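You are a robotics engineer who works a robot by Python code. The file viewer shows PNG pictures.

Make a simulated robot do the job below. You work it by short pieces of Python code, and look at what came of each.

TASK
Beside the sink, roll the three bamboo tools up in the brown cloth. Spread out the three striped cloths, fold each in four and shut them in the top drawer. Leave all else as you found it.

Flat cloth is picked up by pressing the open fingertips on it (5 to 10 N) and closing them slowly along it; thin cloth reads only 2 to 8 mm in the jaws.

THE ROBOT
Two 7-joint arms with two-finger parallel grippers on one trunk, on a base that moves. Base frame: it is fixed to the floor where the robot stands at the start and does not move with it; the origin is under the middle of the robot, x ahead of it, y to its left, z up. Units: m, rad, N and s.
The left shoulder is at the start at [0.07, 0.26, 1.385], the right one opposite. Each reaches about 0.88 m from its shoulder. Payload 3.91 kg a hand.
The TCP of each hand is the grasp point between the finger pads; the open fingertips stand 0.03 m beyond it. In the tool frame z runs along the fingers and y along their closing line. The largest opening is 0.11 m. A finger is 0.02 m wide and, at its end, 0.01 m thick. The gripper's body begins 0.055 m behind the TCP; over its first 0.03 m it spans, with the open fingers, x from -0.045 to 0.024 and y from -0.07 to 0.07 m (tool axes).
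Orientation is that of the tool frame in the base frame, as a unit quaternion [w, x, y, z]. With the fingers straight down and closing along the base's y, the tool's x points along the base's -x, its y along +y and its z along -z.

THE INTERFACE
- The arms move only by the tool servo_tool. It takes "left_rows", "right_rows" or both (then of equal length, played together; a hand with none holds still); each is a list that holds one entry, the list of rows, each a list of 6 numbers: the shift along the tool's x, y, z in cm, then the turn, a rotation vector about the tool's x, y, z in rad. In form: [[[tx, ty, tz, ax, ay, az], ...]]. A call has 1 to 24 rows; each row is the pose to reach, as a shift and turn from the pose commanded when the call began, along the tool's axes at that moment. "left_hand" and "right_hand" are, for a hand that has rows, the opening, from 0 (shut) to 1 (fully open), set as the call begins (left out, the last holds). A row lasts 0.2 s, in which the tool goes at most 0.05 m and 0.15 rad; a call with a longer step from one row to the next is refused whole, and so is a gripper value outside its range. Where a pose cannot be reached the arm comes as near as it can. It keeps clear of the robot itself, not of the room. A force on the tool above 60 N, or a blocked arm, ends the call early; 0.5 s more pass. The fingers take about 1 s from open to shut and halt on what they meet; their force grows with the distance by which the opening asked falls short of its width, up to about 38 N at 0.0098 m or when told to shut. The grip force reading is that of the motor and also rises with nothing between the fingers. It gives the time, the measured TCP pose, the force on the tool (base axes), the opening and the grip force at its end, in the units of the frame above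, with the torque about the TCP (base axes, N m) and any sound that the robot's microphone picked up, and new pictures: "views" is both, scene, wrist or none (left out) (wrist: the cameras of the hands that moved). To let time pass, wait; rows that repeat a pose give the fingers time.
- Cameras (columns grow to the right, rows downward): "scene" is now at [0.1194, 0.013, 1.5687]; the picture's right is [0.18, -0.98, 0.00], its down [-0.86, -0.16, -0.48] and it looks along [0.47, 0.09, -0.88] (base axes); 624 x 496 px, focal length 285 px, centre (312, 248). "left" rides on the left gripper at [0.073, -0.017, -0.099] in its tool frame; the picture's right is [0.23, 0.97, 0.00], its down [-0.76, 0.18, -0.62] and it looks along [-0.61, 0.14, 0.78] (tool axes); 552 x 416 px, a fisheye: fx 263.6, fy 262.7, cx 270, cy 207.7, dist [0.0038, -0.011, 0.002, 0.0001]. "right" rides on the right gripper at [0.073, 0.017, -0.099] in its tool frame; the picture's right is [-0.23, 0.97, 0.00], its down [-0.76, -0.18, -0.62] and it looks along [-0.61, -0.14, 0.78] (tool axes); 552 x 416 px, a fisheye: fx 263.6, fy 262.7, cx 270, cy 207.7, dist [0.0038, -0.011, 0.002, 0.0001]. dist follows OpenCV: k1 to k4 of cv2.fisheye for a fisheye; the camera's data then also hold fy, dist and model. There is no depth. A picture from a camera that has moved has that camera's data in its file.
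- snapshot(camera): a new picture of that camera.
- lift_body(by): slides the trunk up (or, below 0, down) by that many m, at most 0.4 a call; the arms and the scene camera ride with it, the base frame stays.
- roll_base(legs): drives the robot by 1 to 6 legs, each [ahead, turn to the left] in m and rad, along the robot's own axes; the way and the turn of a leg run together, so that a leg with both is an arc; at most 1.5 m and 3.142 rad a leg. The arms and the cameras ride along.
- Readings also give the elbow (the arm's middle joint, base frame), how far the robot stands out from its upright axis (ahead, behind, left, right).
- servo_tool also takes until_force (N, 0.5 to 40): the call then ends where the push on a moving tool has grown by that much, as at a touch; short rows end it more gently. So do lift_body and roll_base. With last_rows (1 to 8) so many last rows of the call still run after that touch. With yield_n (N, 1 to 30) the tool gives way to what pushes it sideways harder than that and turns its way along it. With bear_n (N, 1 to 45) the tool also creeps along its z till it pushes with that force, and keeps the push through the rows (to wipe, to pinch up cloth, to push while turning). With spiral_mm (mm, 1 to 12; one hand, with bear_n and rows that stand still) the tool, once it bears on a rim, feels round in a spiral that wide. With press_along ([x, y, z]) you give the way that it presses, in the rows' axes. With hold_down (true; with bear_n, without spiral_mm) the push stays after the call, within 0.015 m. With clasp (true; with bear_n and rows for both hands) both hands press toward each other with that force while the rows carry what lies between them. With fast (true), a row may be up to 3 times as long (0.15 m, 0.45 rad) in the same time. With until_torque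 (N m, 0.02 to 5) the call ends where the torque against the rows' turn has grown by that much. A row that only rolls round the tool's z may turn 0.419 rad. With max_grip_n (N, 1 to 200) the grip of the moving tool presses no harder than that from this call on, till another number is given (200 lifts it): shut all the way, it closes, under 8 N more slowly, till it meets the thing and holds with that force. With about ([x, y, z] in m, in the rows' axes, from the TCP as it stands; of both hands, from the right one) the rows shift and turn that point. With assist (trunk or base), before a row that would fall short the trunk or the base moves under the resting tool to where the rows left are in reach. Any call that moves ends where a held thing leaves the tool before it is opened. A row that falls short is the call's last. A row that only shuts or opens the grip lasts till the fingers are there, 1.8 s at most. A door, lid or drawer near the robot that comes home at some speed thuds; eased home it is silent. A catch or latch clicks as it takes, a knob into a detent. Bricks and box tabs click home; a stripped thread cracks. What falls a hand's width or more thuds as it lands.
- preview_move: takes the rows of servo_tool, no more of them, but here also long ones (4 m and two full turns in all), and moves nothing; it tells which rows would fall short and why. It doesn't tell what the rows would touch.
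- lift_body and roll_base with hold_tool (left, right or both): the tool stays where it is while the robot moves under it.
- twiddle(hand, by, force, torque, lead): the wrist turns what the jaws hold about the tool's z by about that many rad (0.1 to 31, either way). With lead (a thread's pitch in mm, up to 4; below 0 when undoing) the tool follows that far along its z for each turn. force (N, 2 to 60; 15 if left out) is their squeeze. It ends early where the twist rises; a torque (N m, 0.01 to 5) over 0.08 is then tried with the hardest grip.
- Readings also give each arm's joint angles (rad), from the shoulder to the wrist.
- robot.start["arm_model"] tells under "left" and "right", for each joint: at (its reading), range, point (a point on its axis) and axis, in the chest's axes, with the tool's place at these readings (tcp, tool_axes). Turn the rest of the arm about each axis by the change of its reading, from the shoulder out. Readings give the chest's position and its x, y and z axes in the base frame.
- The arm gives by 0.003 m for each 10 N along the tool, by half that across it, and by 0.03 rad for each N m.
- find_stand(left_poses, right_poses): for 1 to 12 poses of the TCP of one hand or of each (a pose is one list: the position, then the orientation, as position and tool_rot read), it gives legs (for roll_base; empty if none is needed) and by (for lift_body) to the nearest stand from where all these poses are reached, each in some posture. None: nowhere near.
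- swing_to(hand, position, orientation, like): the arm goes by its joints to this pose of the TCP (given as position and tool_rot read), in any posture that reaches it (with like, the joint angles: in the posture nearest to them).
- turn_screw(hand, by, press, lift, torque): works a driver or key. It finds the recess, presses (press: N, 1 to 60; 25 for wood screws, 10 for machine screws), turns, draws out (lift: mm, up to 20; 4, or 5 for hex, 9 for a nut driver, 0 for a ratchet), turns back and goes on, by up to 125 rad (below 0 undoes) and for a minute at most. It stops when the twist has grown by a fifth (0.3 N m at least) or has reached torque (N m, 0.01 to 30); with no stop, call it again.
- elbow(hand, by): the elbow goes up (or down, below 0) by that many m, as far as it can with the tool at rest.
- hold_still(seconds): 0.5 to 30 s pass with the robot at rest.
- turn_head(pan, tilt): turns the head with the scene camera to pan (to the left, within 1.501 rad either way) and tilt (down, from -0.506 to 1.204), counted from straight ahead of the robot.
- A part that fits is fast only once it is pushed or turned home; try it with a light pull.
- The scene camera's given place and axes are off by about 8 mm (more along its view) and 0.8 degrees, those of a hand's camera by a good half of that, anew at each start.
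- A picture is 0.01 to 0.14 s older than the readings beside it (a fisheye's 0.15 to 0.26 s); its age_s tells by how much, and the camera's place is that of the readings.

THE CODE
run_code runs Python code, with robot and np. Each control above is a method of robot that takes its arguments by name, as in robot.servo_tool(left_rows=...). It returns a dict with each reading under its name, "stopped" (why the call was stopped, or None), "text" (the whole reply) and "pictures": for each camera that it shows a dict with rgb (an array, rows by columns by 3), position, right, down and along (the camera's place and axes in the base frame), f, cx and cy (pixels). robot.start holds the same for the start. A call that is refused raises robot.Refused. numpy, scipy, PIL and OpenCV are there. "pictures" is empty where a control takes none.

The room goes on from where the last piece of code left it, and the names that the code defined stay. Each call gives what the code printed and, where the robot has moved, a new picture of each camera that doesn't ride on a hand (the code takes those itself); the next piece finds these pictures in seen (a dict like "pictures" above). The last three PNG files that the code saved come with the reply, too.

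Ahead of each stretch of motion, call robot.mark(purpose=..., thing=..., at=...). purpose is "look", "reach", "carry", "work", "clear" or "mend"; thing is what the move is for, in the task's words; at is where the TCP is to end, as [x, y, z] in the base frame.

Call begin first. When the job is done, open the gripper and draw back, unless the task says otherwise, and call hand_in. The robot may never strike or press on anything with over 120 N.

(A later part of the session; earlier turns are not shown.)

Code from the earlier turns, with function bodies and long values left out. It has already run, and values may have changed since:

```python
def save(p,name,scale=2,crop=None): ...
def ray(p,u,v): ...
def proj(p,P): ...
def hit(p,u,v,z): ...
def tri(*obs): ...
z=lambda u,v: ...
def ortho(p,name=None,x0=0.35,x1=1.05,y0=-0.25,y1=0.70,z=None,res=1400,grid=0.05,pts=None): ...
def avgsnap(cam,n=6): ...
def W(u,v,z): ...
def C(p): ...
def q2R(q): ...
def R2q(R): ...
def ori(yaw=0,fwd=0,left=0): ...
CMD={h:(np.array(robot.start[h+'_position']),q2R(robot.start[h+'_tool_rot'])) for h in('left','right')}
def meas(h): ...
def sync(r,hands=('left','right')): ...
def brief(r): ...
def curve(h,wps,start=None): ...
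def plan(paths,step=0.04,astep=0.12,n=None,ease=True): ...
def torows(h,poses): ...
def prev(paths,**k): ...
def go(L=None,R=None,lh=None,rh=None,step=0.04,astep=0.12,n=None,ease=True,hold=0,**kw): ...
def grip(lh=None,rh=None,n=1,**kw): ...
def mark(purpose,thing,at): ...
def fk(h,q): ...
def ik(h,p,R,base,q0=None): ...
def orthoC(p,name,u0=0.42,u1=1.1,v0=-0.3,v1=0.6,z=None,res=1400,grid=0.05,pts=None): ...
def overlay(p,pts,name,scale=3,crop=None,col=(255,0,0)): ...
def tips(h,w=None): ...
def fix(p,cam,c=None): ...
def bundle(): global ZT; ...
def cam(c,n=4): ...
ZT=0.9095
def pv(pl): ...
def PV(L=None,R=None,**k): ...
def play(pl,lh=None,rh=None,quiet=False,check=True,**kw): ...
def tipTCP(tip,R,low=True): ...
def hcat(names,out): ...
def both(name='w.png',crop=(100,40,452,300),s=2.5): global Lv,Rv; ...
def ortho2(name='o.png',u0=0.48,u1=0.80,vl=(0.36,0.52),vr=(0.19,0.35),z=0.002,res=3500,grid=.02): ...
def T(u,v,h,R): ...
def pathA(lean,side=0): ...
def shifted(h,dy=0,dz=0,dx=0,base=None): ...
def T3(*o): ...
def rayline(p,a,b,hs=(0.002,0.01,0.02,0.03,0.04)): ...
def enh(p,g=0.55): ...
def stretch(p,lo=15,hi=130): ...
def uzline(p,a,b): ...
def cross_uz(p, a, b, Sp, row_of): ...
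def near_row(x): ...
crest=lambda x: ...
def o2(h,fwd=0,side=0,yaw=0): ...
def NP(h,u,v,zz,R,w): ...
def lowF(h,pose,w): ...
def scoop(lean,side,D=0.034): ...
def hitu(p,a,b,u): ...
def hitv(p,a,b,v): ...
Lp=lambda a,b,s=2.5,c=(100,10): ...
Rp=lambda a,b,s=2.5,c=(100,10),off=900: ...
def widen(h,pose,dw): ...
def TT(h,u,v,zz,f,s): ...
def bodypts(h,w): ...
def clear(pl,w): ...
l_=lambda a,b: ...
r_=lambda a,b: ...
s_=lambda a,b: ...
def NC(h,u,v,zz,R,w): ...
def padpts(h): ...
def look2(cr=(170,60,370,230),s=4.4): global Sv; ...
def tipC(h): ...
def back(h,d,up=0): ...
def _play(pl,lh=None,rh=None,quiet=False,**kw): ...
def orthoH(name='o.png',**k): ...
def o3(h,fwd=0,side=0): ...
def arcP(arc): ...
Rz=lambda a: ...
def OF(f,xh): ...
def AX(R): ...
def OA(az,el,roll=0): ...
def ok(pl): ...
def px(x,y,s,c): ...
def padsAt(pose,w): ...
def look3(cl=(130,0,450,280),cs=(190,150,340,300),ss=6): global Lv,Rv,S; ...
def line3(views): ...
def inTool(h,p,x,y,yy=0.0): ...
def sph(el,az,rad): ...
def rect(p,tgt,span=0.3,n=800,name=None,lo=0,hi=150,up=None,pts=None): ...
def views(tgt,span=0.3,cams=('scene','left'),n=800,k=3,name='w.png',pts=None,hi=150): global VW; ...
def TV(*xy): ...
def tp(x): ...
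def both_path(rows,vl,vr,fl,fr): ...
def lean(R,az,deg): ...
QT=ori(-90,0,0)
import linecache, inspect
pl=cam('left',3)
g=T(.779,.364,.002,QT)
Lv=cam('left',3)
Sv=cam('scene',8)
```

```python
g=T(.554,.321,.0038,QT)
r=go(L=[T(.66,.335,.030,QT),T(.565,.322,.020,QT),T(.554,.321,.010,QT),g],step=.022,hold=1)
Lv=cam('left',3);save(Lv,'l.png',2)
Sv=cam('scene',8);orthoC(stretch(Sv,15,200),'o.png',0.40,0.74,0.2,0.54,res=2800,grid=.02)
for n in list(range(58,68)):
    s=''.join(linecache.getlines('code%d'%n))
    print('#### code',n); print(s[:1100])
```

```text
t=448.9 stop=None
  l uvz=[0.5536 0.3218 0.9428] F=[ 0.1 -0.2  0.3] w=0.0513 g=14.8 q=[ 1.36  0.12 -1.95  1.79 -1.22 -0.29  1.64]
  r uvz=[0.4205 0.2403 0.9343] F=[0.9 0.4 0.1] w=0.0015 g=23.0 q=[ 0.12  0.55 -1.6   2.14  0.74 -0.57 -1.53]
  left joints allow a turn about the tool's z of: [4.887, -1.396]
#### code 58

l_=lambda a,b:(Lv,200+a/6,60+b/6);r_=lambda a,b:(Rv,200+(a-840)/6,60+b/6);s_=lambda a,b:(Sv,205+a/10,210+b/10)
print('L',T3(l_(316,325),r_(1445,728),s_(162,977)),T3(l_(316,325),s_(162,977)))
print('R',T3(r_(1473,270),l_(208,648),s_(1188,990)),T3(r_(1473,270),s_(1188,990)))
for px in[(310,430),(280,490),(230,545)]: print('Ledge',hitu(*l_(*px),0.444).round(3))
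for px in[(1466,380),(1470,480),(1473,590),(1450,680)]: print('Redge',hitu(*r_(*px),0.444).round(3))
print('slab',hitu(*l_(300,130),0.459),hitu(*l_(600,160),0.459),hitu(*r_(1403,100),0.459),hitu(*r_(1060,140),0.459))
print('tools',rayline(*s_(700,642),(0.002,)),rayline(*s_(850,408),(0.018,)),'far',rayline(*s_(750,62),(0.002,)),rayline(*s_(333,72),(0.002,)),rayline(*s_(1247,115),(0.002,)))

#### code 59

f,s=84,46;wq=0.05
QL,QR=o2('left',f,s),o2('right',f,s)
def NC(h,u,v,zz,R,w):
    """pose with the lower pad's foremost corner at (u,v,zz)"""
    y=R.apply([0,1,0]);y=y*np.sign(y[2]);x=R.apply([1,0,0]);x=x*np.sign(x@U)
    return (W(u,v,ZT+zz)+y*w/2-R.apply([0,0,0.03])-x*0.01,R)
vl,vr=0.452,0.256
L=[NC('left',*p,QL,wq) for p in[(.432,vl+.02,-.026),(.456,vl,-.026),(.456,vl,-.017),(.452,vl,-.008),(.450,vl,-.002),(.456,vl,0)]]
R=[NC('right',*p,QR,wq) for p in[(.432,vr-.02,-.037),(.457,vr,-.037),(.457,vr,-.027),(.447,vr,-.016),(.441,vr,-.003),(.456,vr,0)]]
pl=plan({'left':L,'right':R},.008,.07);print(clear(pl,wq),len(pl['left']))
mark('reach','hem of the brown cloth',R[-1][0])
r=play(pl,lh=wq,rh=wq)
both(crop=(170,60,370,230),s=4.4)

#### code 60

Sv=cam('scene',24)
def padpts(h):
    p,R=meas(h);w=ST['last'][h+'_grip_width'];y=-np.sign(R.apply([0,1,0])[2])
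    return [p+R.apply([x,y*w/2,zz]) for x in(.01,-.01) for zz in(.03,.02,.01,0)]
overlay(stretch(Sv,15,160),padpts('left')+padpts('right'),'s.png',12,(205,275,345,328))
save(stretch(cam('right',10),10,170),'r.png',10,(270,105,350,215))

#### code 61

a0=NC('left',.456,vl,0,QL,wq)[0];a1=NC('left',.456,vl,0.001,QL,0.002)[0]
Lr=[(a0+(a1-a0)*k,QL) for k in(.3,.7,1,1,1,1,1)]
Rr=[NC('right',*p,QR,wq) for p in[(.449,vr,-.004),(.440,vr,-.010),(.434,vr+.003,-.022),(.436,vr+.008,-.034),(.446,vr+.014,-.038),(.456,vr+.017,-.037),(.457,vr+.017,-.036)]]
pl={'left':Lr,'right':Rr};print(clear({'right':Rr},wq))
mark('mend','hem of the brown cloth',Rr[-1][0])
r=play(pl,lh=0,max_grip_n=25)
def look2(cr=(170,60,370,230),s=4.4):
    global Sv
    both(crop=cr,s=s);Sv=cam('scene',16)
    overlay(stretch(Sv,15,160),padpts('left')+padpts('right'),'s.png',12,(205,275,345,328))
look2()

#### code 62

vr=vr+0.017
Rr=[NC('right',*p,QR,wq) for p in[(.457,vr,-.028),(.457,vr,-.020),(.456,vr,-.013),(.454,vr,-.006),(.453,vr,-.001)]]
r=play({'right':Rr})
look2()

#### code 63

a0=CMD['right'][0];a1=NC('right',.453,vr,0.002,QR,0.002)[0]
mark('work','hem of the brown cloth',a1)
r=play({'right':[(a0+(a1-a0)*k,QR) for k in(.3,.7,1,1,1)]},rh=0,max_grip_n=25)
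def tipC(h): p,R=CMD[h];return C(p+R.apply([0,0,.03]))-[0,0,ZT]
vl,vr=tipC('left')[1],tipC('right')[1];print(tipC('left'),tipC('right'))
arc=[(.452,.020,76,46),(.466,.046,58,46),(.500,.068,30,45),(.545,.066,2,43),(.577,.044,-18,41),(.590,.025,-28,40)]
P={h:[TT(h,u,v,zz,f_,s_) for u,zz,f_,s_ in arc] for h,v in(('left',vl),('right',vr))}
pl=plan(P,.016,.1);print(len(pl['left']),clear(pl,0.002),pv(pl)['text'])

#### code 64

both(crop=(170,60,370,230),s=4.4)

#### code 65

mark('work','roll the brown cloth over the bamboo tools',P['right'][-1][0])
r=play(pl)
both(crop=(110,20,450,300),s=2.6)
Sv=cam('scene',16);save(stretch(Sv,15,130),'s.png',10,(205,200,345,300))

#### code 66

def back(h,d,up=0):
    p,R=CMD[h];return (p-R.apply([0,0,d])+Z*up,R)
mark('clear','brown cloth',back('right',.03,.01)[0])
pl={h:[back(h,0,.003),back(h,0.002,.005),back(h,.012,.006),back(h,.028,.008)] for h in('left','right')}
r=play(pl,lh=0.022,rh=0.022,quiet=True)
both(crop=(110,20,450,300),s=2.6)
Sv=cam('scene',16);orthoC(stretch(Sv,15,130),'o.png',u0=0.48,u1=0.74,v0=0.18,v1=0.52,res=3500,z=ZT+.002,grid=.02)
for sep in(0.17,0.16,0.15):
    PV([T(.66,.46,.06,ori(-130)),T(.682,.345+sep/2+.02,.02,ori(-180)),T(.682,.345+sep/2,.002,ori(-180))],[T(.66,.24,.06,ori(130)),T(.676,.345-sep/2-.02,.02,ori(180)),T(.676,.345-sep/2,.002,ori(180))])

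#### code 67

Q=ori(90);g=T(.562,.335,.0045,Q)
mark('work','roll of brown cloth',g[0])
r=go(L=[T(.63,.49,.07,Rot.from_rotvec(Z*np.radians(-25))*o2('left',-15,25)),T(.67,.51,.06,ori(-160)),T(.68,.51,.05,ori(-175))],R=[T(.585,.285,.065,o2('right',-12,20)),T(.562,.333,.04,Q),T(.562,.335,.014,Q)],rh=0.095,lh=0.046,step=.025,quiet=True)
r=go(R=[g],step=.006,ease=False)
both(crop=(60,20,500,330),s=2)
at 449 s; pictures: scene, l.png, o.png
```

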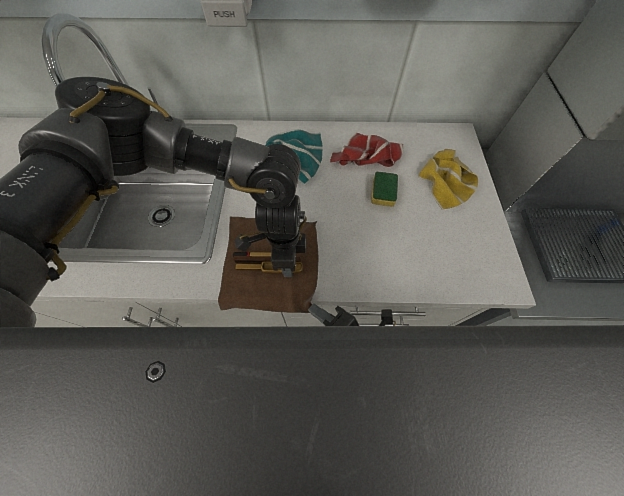

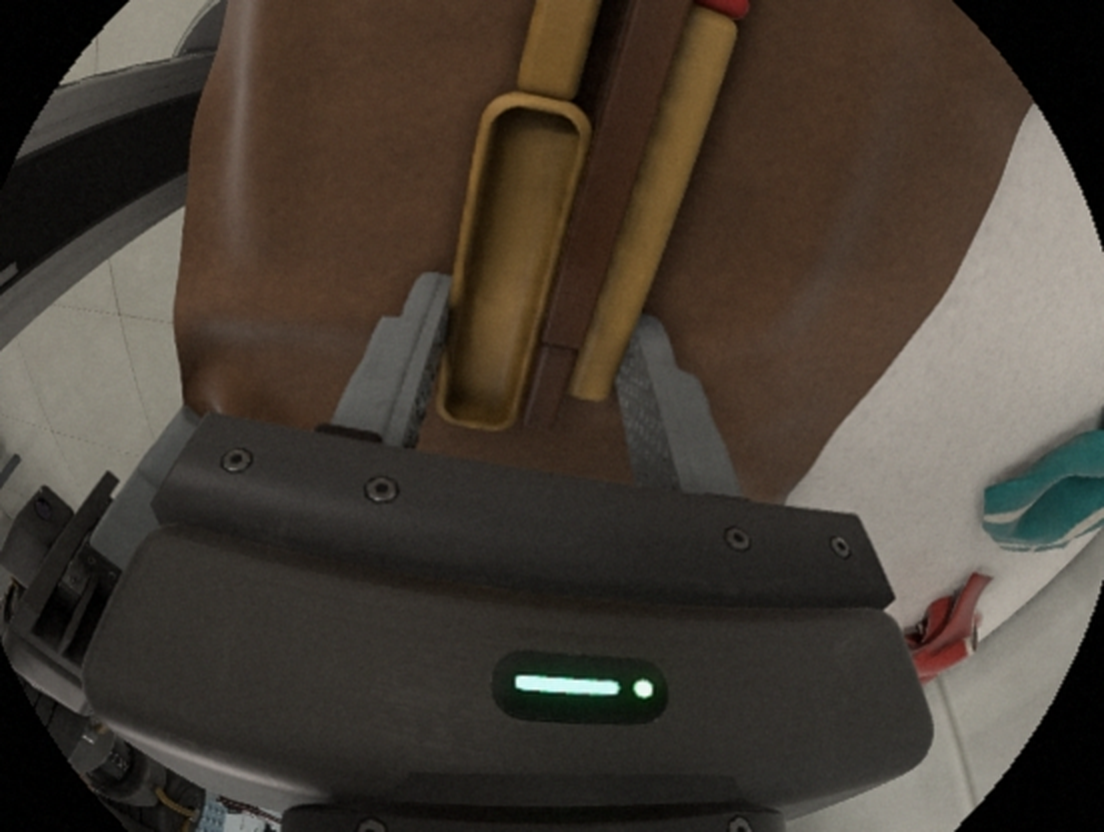

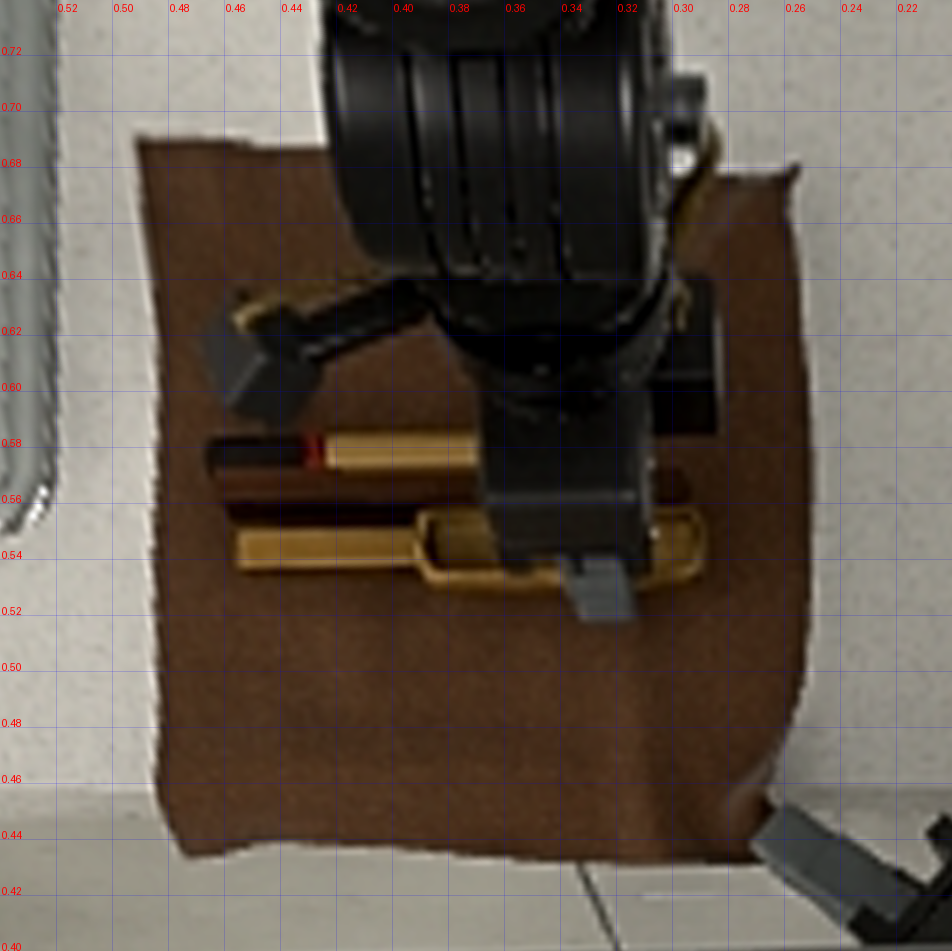

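```python
r=go(L=[T(.554,.317,.005,QT),T(.554,.313,.0035,QT)],step=.005,ease=False,quiet=True)
mark('clear','three bamboo tools',T(.553,.315,.04,QT)[0])
r=play({'left':[T(.554,.313,.0036,QT),T(.554,.313,.004,QT),T(.554,.313,.008,QT),T(.554,.313,.02,QT)]},lh=0.064,max_grip_n=200,quiet=True)
QL=o2('left',84,46);wq=0.05
Lw=[T(.55,.33,.055,o2('left',0,8)),T(.50,.41,.065,o2('left',22,36)),T(.44,.475,.035,o2('left',58,47)),NC('left',.418,.497,-.018,o2('left',80,46),wq),NC('left',.428,.488,-.030,QL,wq)]
pl=plan({'left':Lw},.03,.13);print(len(pl['left']),clear(pl,wq),pv(pl)['text'][:300])
Sv=cam('scene',8);orthoC(stretch(Sv,15,200),'o.png',0.40,0.74,0.2,0.54,res=2800,grid=.02)
```

```text
16 {'left': (0.0255, 0.0427)} every row is in reach
at 451 s; pictures: scene, o.png
```

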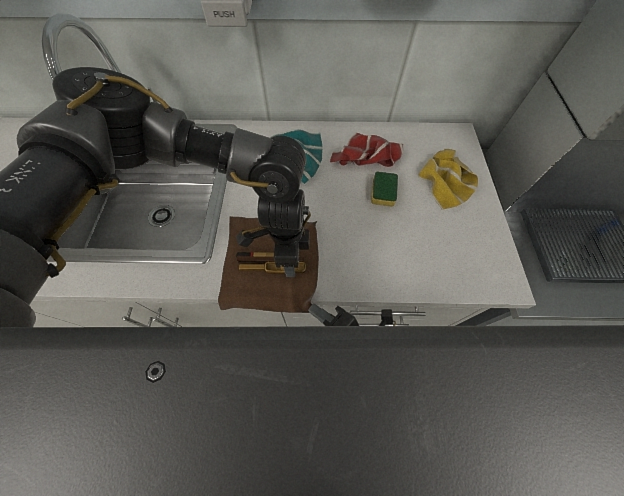

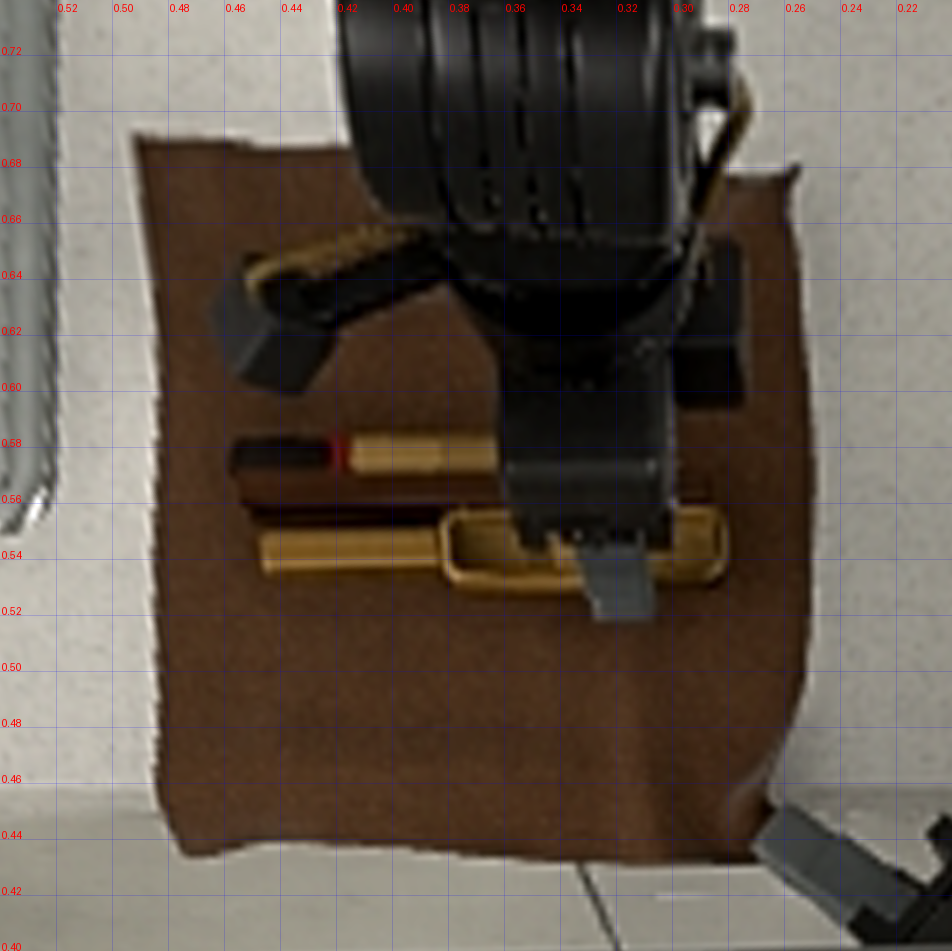

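```python
Lw=[T(.55,.33,.055,o2('left',0,8)),T(.50,.41,.065,o2('left',22,36)),T(.435,.478,.035,o2('left',58,47)),NC('left',.412,.500,-.018,o2('left',80,46),wq),NC('left',.420,.496,-.032,QL,wq)]
mark('reach','near edge of the brown cloth',NC('left',.456,.47,0,QL,wq)[0])
pl=plan({'left':Lw},.03,.13)
r=play(pl)
views((0.445,0.47,-0.008),0.12,('scene','left'),700)
Sv=cam('scene',8);orthoC(stretch(Sv,15,200),'o.png',0.40,0.74,0.2,0.54,res=2800,grid=.02)
save(stretch(cam('left',4),10,200),'l.png',2)
```

```text
t=454.9 stop=None
  l uvz=[0.3947 0.5097 0.9037] F=[-1.  -0.6  0.6] w=0.0642 g=0.1 q=[ 0.08  0.97 -1.73  1.71  1.01  0.5  -0.86]
  r uvz=[0.4206 0.2402 0.9343] F=[0.7 0.4 0. ] w=0.0015 g=22.8 q=[ 0.12  0.55 -1.6   2.14  0.74 -0.58 -1.53]
  left joints allow a turn about the tool's z of: [2.269, -4.014]
at 455 s; pictures: scene, w.png, o.png, l.png
```

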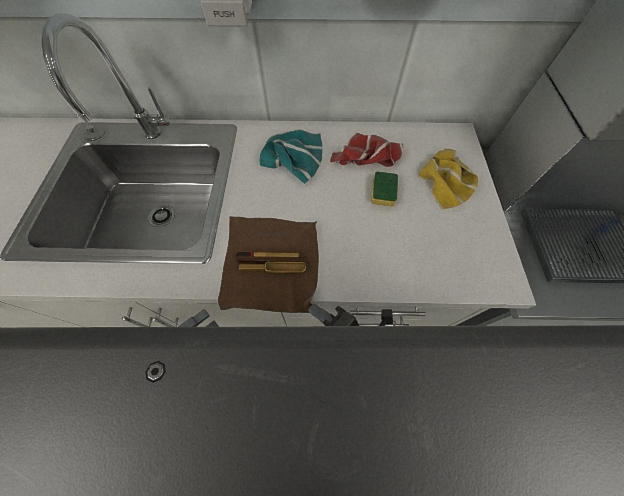

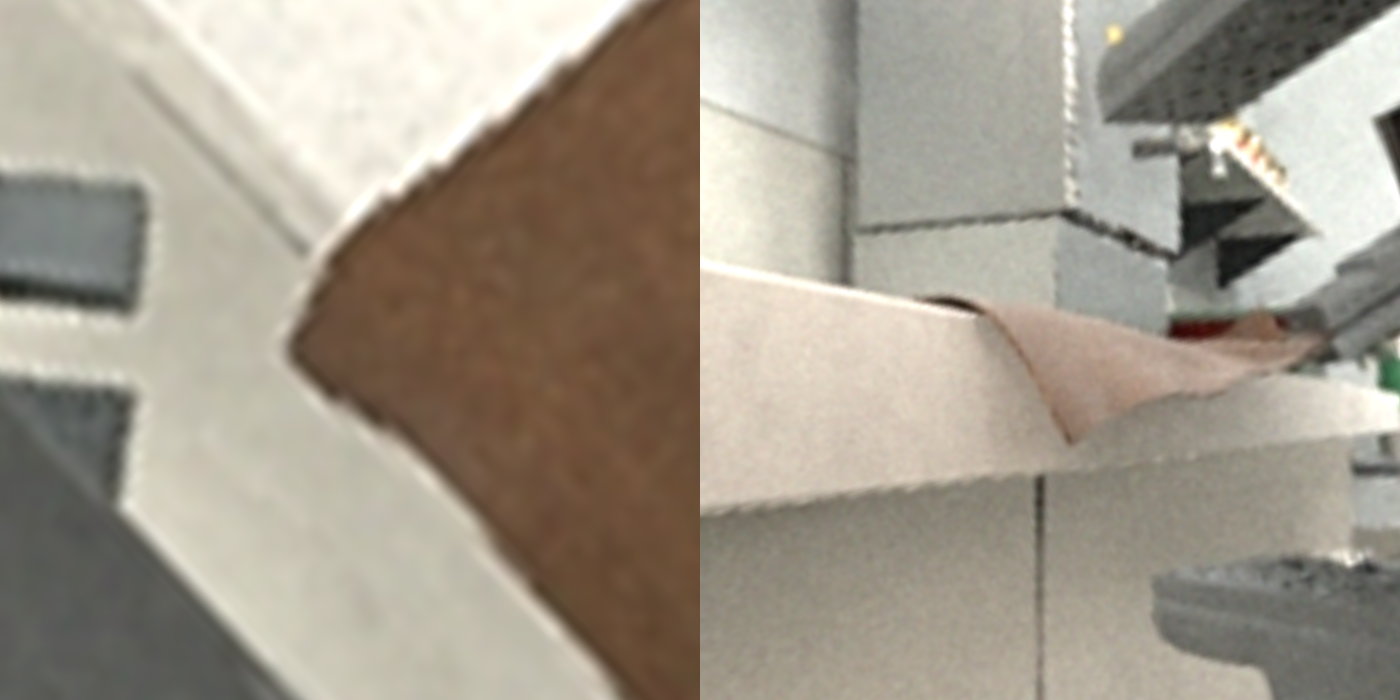

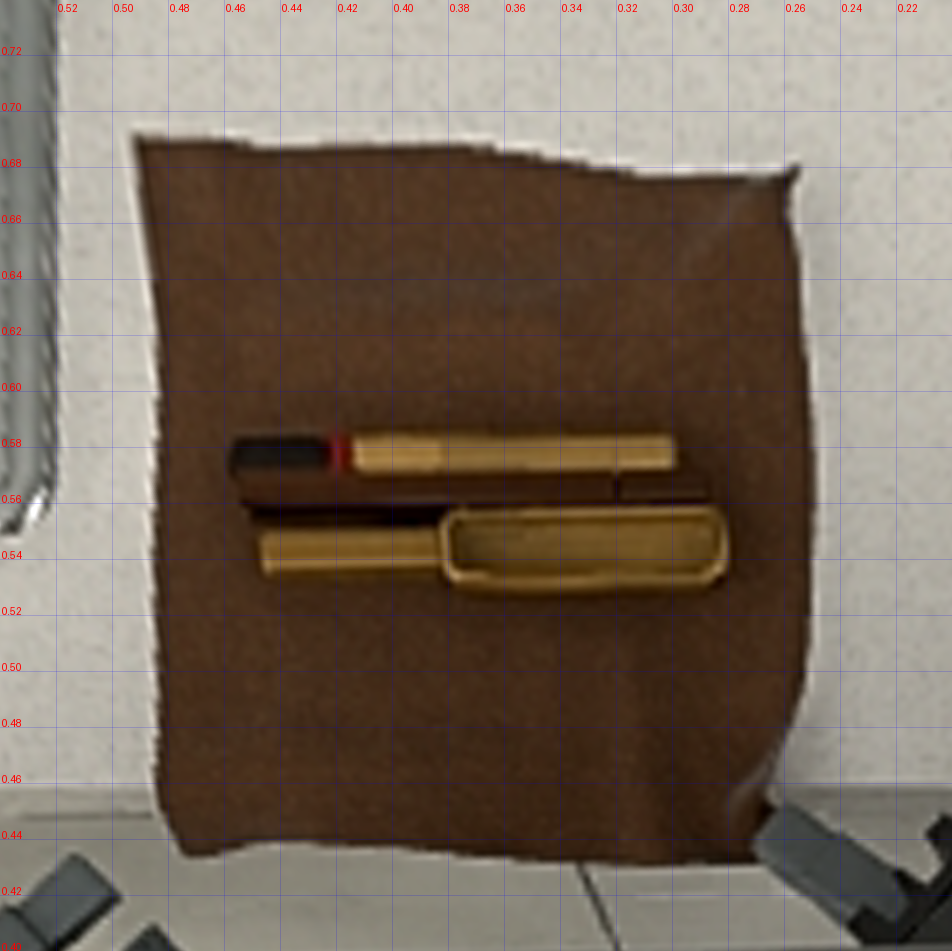

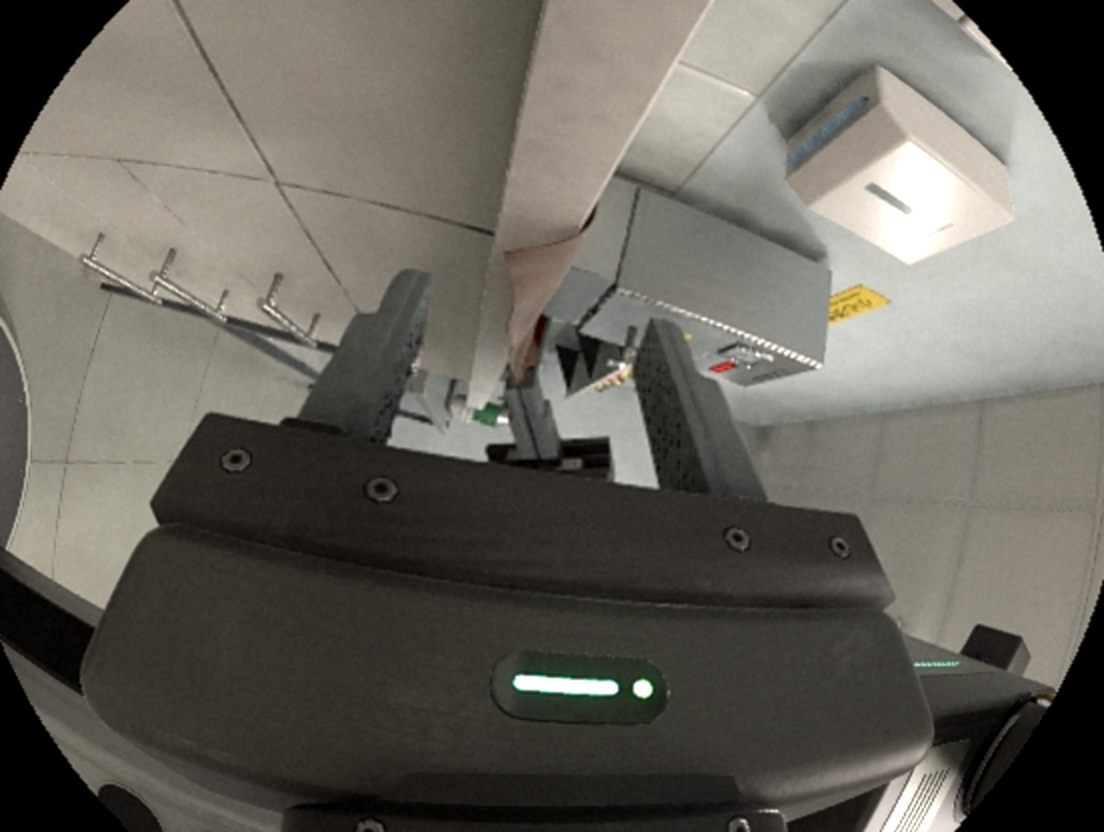

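```python
print(TV((290,348),(1072,442)))
print(TV((335,235),(985,308)))
for w_ in (0.064,):
    print([np.round(C(p)-[0,0,ZT],4) for p in padsAt(CMD['left'],w_)] if True else '')
```

```text
(array([ 0.4389,  0.4807, -0.0227]), [0.0024, 0.0024])
(array([ 0.4527,  0.4842, -0.0009]), [0.0024, 0.0024])
[array([0.4259, 0.495 , 0.0231]), array([0.4268, 0.495 , 0.032 ]), array([0.4121, 0.5094, 0.0245]), array([0.4116, 0.4811, 0.0246]), array([0.4125, 0.4811, 0.0335]), array([0.3978, 0.4955, 0.0261]), array([ 0.4192,  0.495 , -0.0406]), array([ 0.4183,  0.495 , -0.0495]), array([ 0.4054,  0.5094, -0.0391]), array([ 0.4049,  0.4811, -0.0391]), array([ 0.404 ,  0.4811, -0.048 ]), array([ 0.3911,  0.4955, -0.0376])]
at 455 s; pictures: none, as the robot has not moved
```

```python
vl=0.478
Lw=[NC('left',*p,QL,wq) for p in[(.436,.487,-.033),(.453,vl,-.032),(.454,vl,-.022),(.449,vl,-.012),(.446,vl,-.003)]]
pl=plan({'left':Lw},.009,.1);print(len(pl['left']),clear(pl,wq))
r=play(pl,lh=wq)
views((0.44,0.475,0),0.10,('scene','left'),700)
```

```text
9 {'left': (0.004, 0.0175)}
t=457.2 stop=None
  l uvz=[0.4204 0.4934 0.9344] F=[-0.9 -0.2 -0.1] w=0.0502 g=0.0 q=[ 0.15  1.01 -1.73  1.85  0.92  0.41 -0.92]
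  r uvz=[0.4205 0.2403 0.9343] F=[0.8 0.6 0. ] w=0.0015 g=23.1 q=[ 0.12  0.55 -1.6   2.14  0.74 -0.58 -1.53]
  left joints allow a turn about the tool's z of: [2.094, -4.014]
at 457 s; pictures: scene, w.png
```

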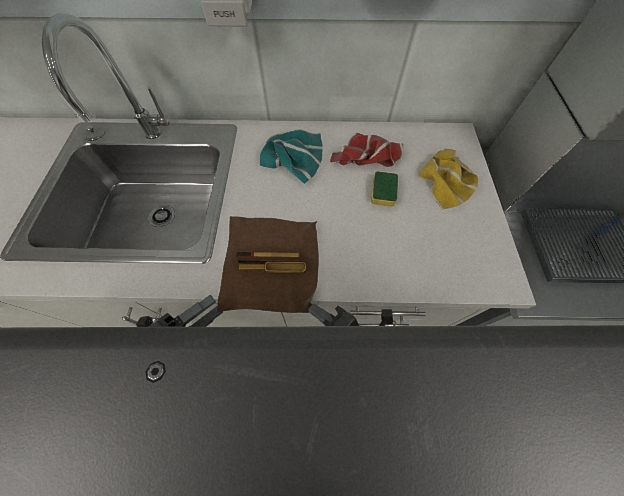

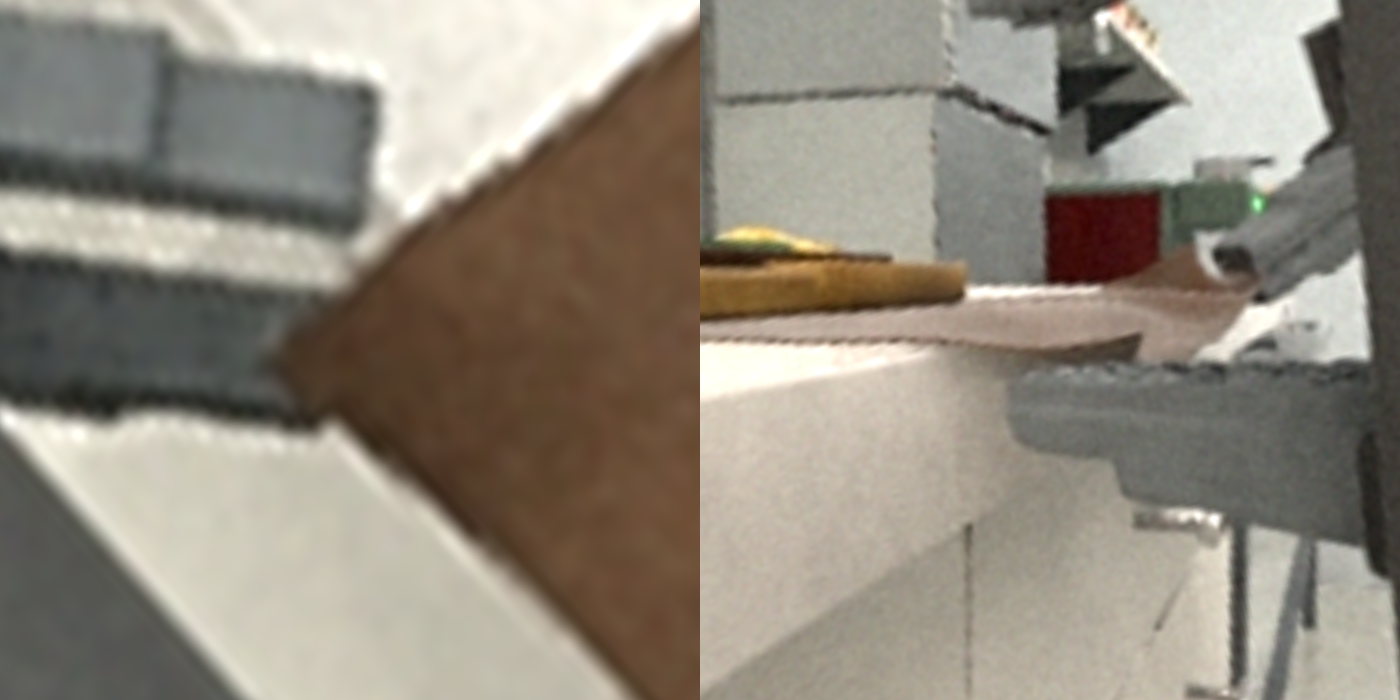

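```python
a0=CMD['left'][0];a1=NC('left',.448,vl-.002,0.001,QL,0.002)[0]
mark('work','near edge of the brown cloth',a1)
r=play({'left':[(a0+(a1-a0)*k,QL) for k in(.15,.45,.8,1,1)]},lh=0,max_grip_n=25)
print(tipC('left'),tipC('right'),AX(CMD['right'][1]),AX(o2('right',70,46)))
views((0.44,0.475,0),0.10,('scene','left'),600,name='w1.png')
views((0.44,0.265,0.005),0.10,('scene','right'),600,name='w2.png')
```

```text
t=458.7 stop=None
  l uvz=[0.4204 0.4911 0.9139] F=[-1.   0.1  0.3] w=0.0114 g=0.5 q=[ 0.13  0.96 -1.71  1.77  0.93  0.44 -0.89]
  r uvz=[0.4204 0.2403 0.9343] F=[0.7 0.6 0.1] w=0.0015 g=23.5 q=[ 0.12  0.55 -1.6   2.14  0.74 -0.58 -1.53]
  left joints allow a turn about the tool's z of: [2.094, -4.014]
[0.441  0.4691 0.0027] [0.438 0.26  0.01 ] [[ 0.75 -0.66  0.03]
 [-0.29 -0.37 -0.88]
 [ 0.59  0.66 -0.47]] [[ 0.68 -0.69 -0.25]
 [-0.34  0.   -0.94]
 [ 0.65  0.72 -0.24]]
at 459 s; pictures: scene, w1.png, w2.png
```

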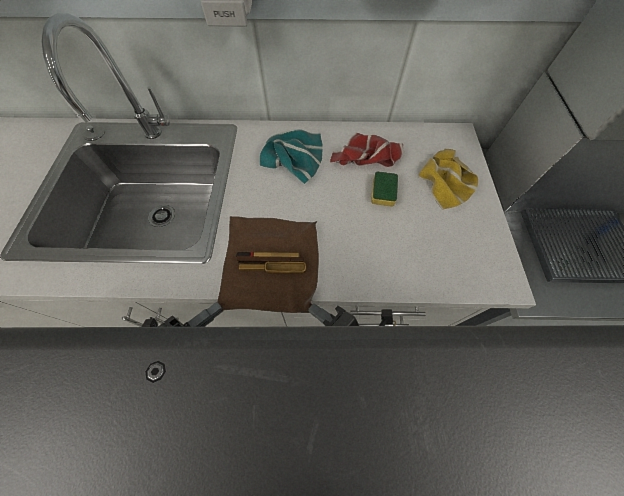

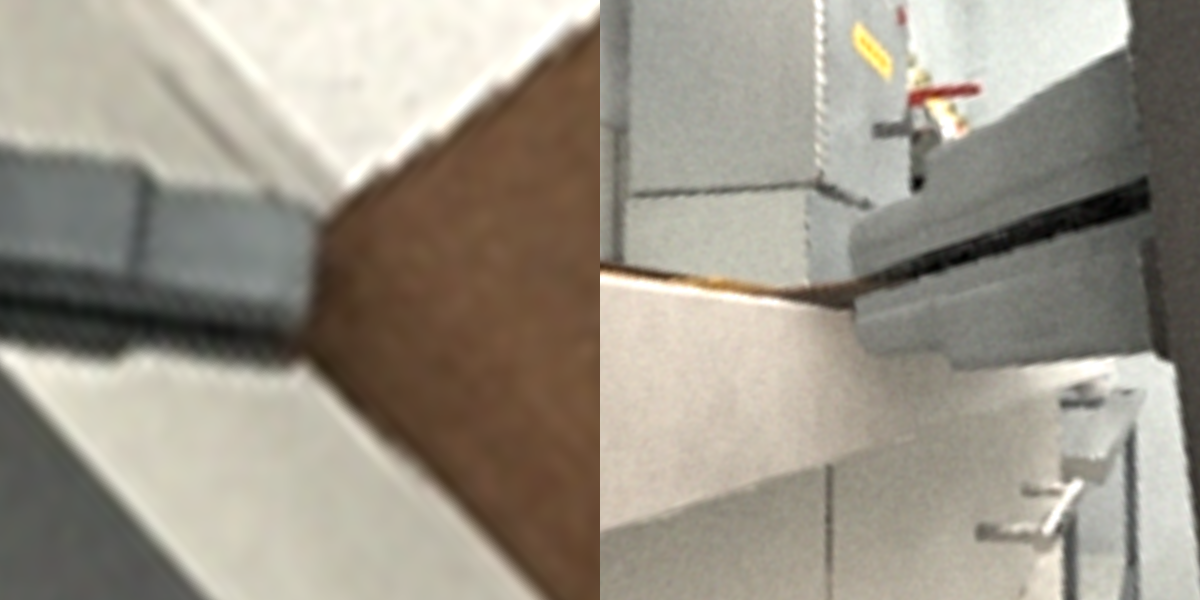

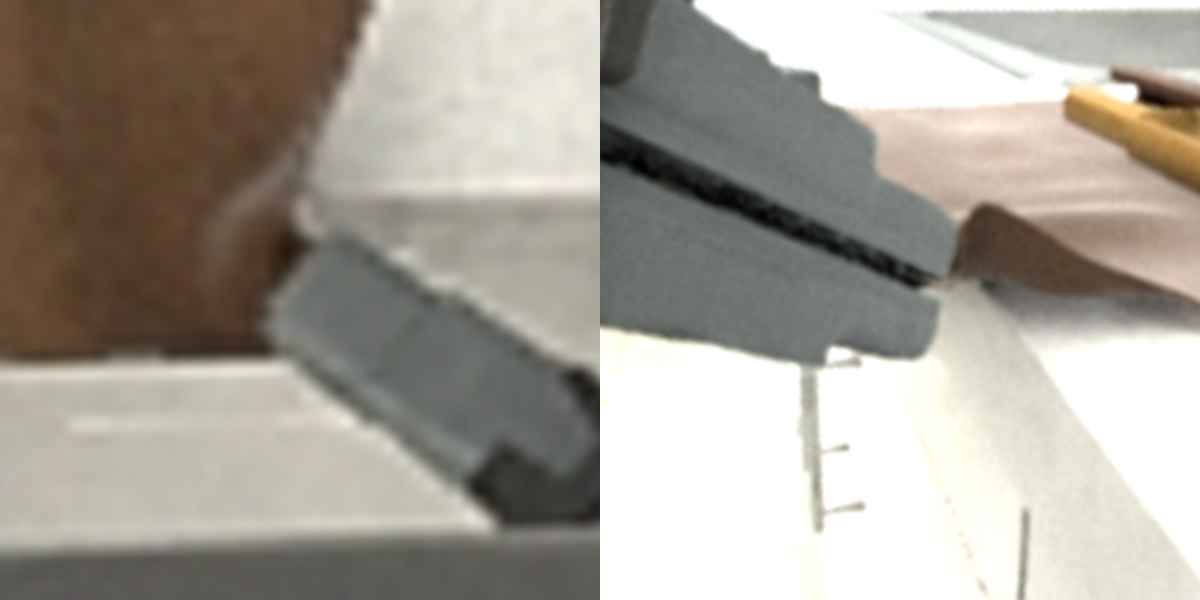

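```python
arc=[(.452,.027,72,46),(.470,.056,56,46),(.508,.080,30,45),(.556,.076,2,43),(.588,.050,-18,41),(.602,.020,-28,40)]
P={h:[TT(h,u,v,zz,f_,s_) for u,zz,f_,s_ in arc] for h,v in(('left',0.470),('right',0.262))}
pl=plan(P,.016,.1);print(len(pl['left']),clear(pl,0.002),pv(pl)['text'])
mark('work','roll the brown cloth over the bamboo tools',P['right'][-1][0])
r=play(pl)
both(crop=(110,20,450,300),s=2.6)
Sv=cam('scene',8);orthoC(stretch(Sv,15,160),'o.png',0.44,0.74,0.2,0.54,res=2800,grid=.02)
```

```text
23 {'left': (0.0091, 0.0254), 'right': (0.0103, 0.0253)} every row is in reach
t=464.3 stop=None
  l uvz=[0.6127 0.4904 0.9503] F=[-0.9  0.3  0.6] w=0.0015 g=23.0 q=[ 1.2   0.66 -1.74  1.28 -1.04  0.66  0.78]
  r uvz=[0.6127 0.2427 0.9501] F=[0.4 0.7 0.2] w=0.0015 g=23.4 q=[ 1.18  0.35 -1.73  1.36 -0.8   0.43  1.22]
  left joints allow a turn about the tool's z of: [4.189, -2.443]
  right joints allow a turn about the tool's z of: [2.094, -4.712]
at 464 s; pictures: scene, w.png, o.png
```

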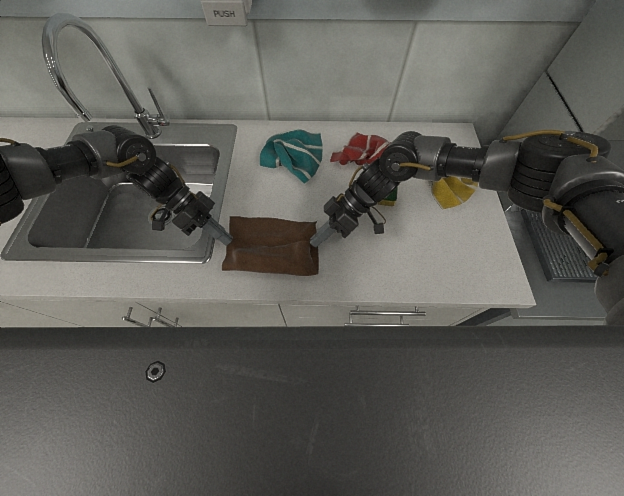

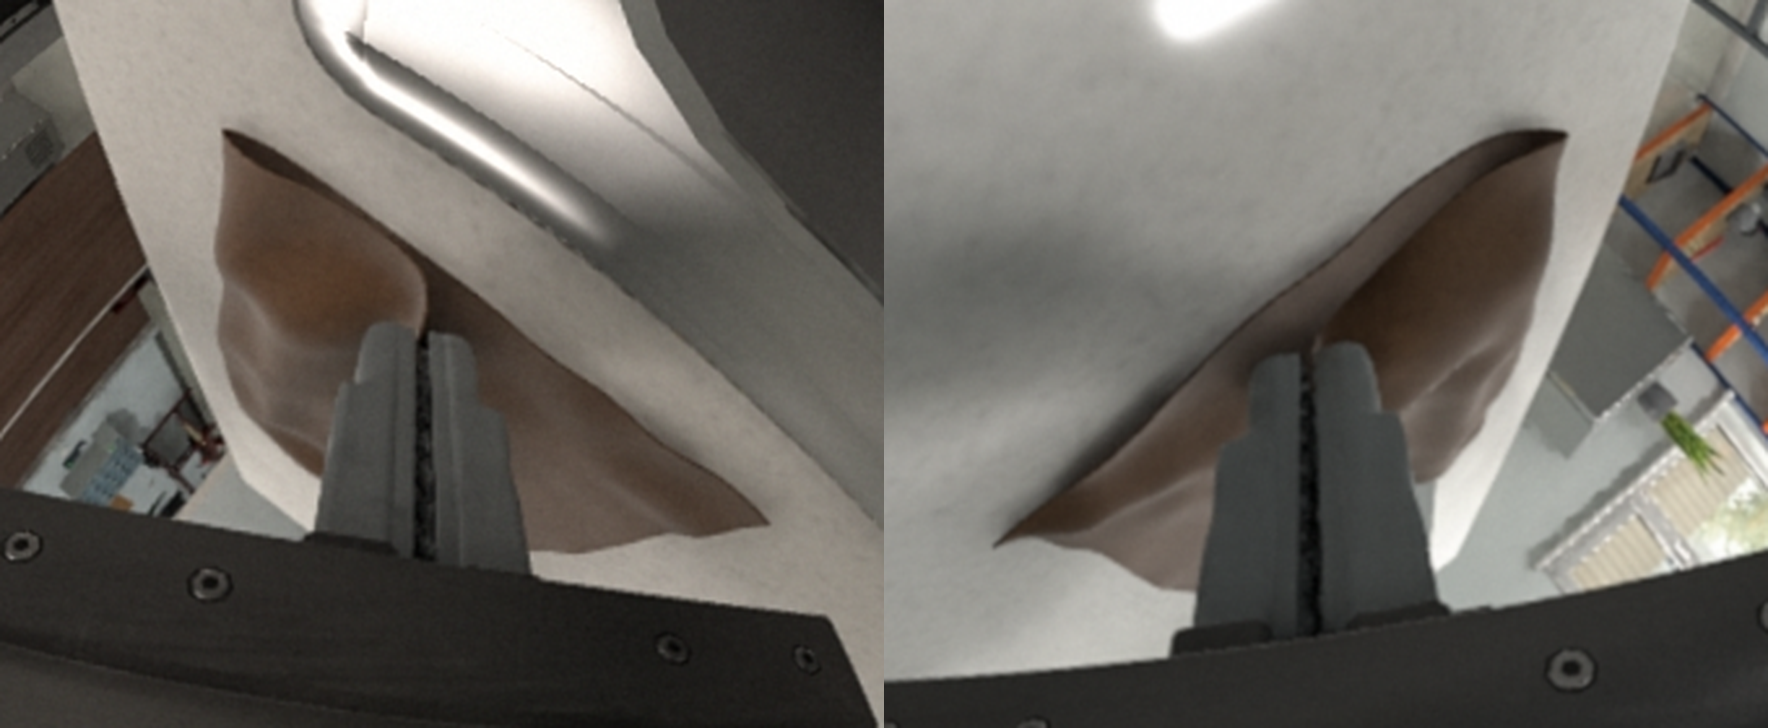

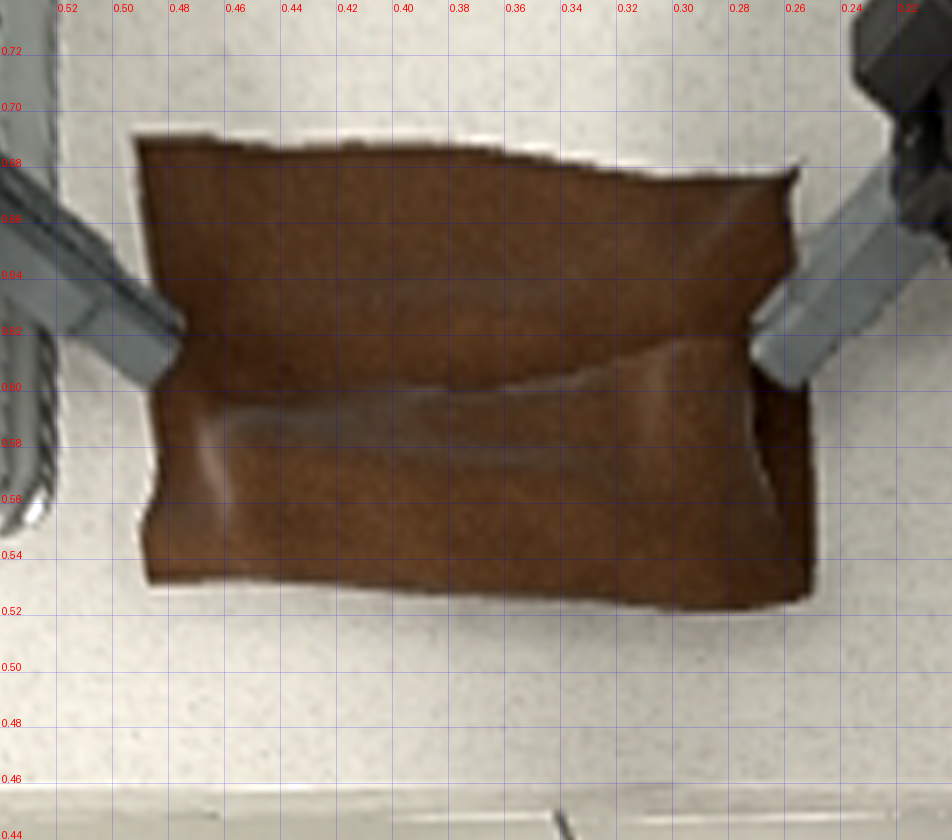

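```python
P={h:[TT(h,.598,v,.016,-30,40),TT(h,.595,v,.0135,-31,40)] for h,v in(('left',0.472),('right',0.260))}
pl=plan(P,.005,.1,ease=False);print(clear(pl,0.002))
r=play(pl,quiet=True)
mark('clear','brown cloth',back('right',.03,.01)[0])
pl={h:[back(h,0,.003),back(h,0.002,.005),back(h,.012,.006),back(h,.028,.008)] for h in('left','right')}
print(clear(pl,0.02))
r=play(pl,lh=0.02,rh=0.02,quiet=True)
both(crop=(110,20,450,300),s=2.6)
Sv=cam('scene',8);orthoC(stretch(Sv,15,160),'o.png',0.44,0.74,0.2,0.54,res=2800,grid=.02)
views((0.67,0.265,0.005),0.10,('scene','right'),600,name='w2.png')
```

```text
{'left': (0.0035, 0.02), 'right': (0.0035, 0.02)}
{'left': (0.0019, 0.023), 'right': (0.0019, 0.023)}
at 467 s; pictures: scene, w.png, o.png, w2.png
```

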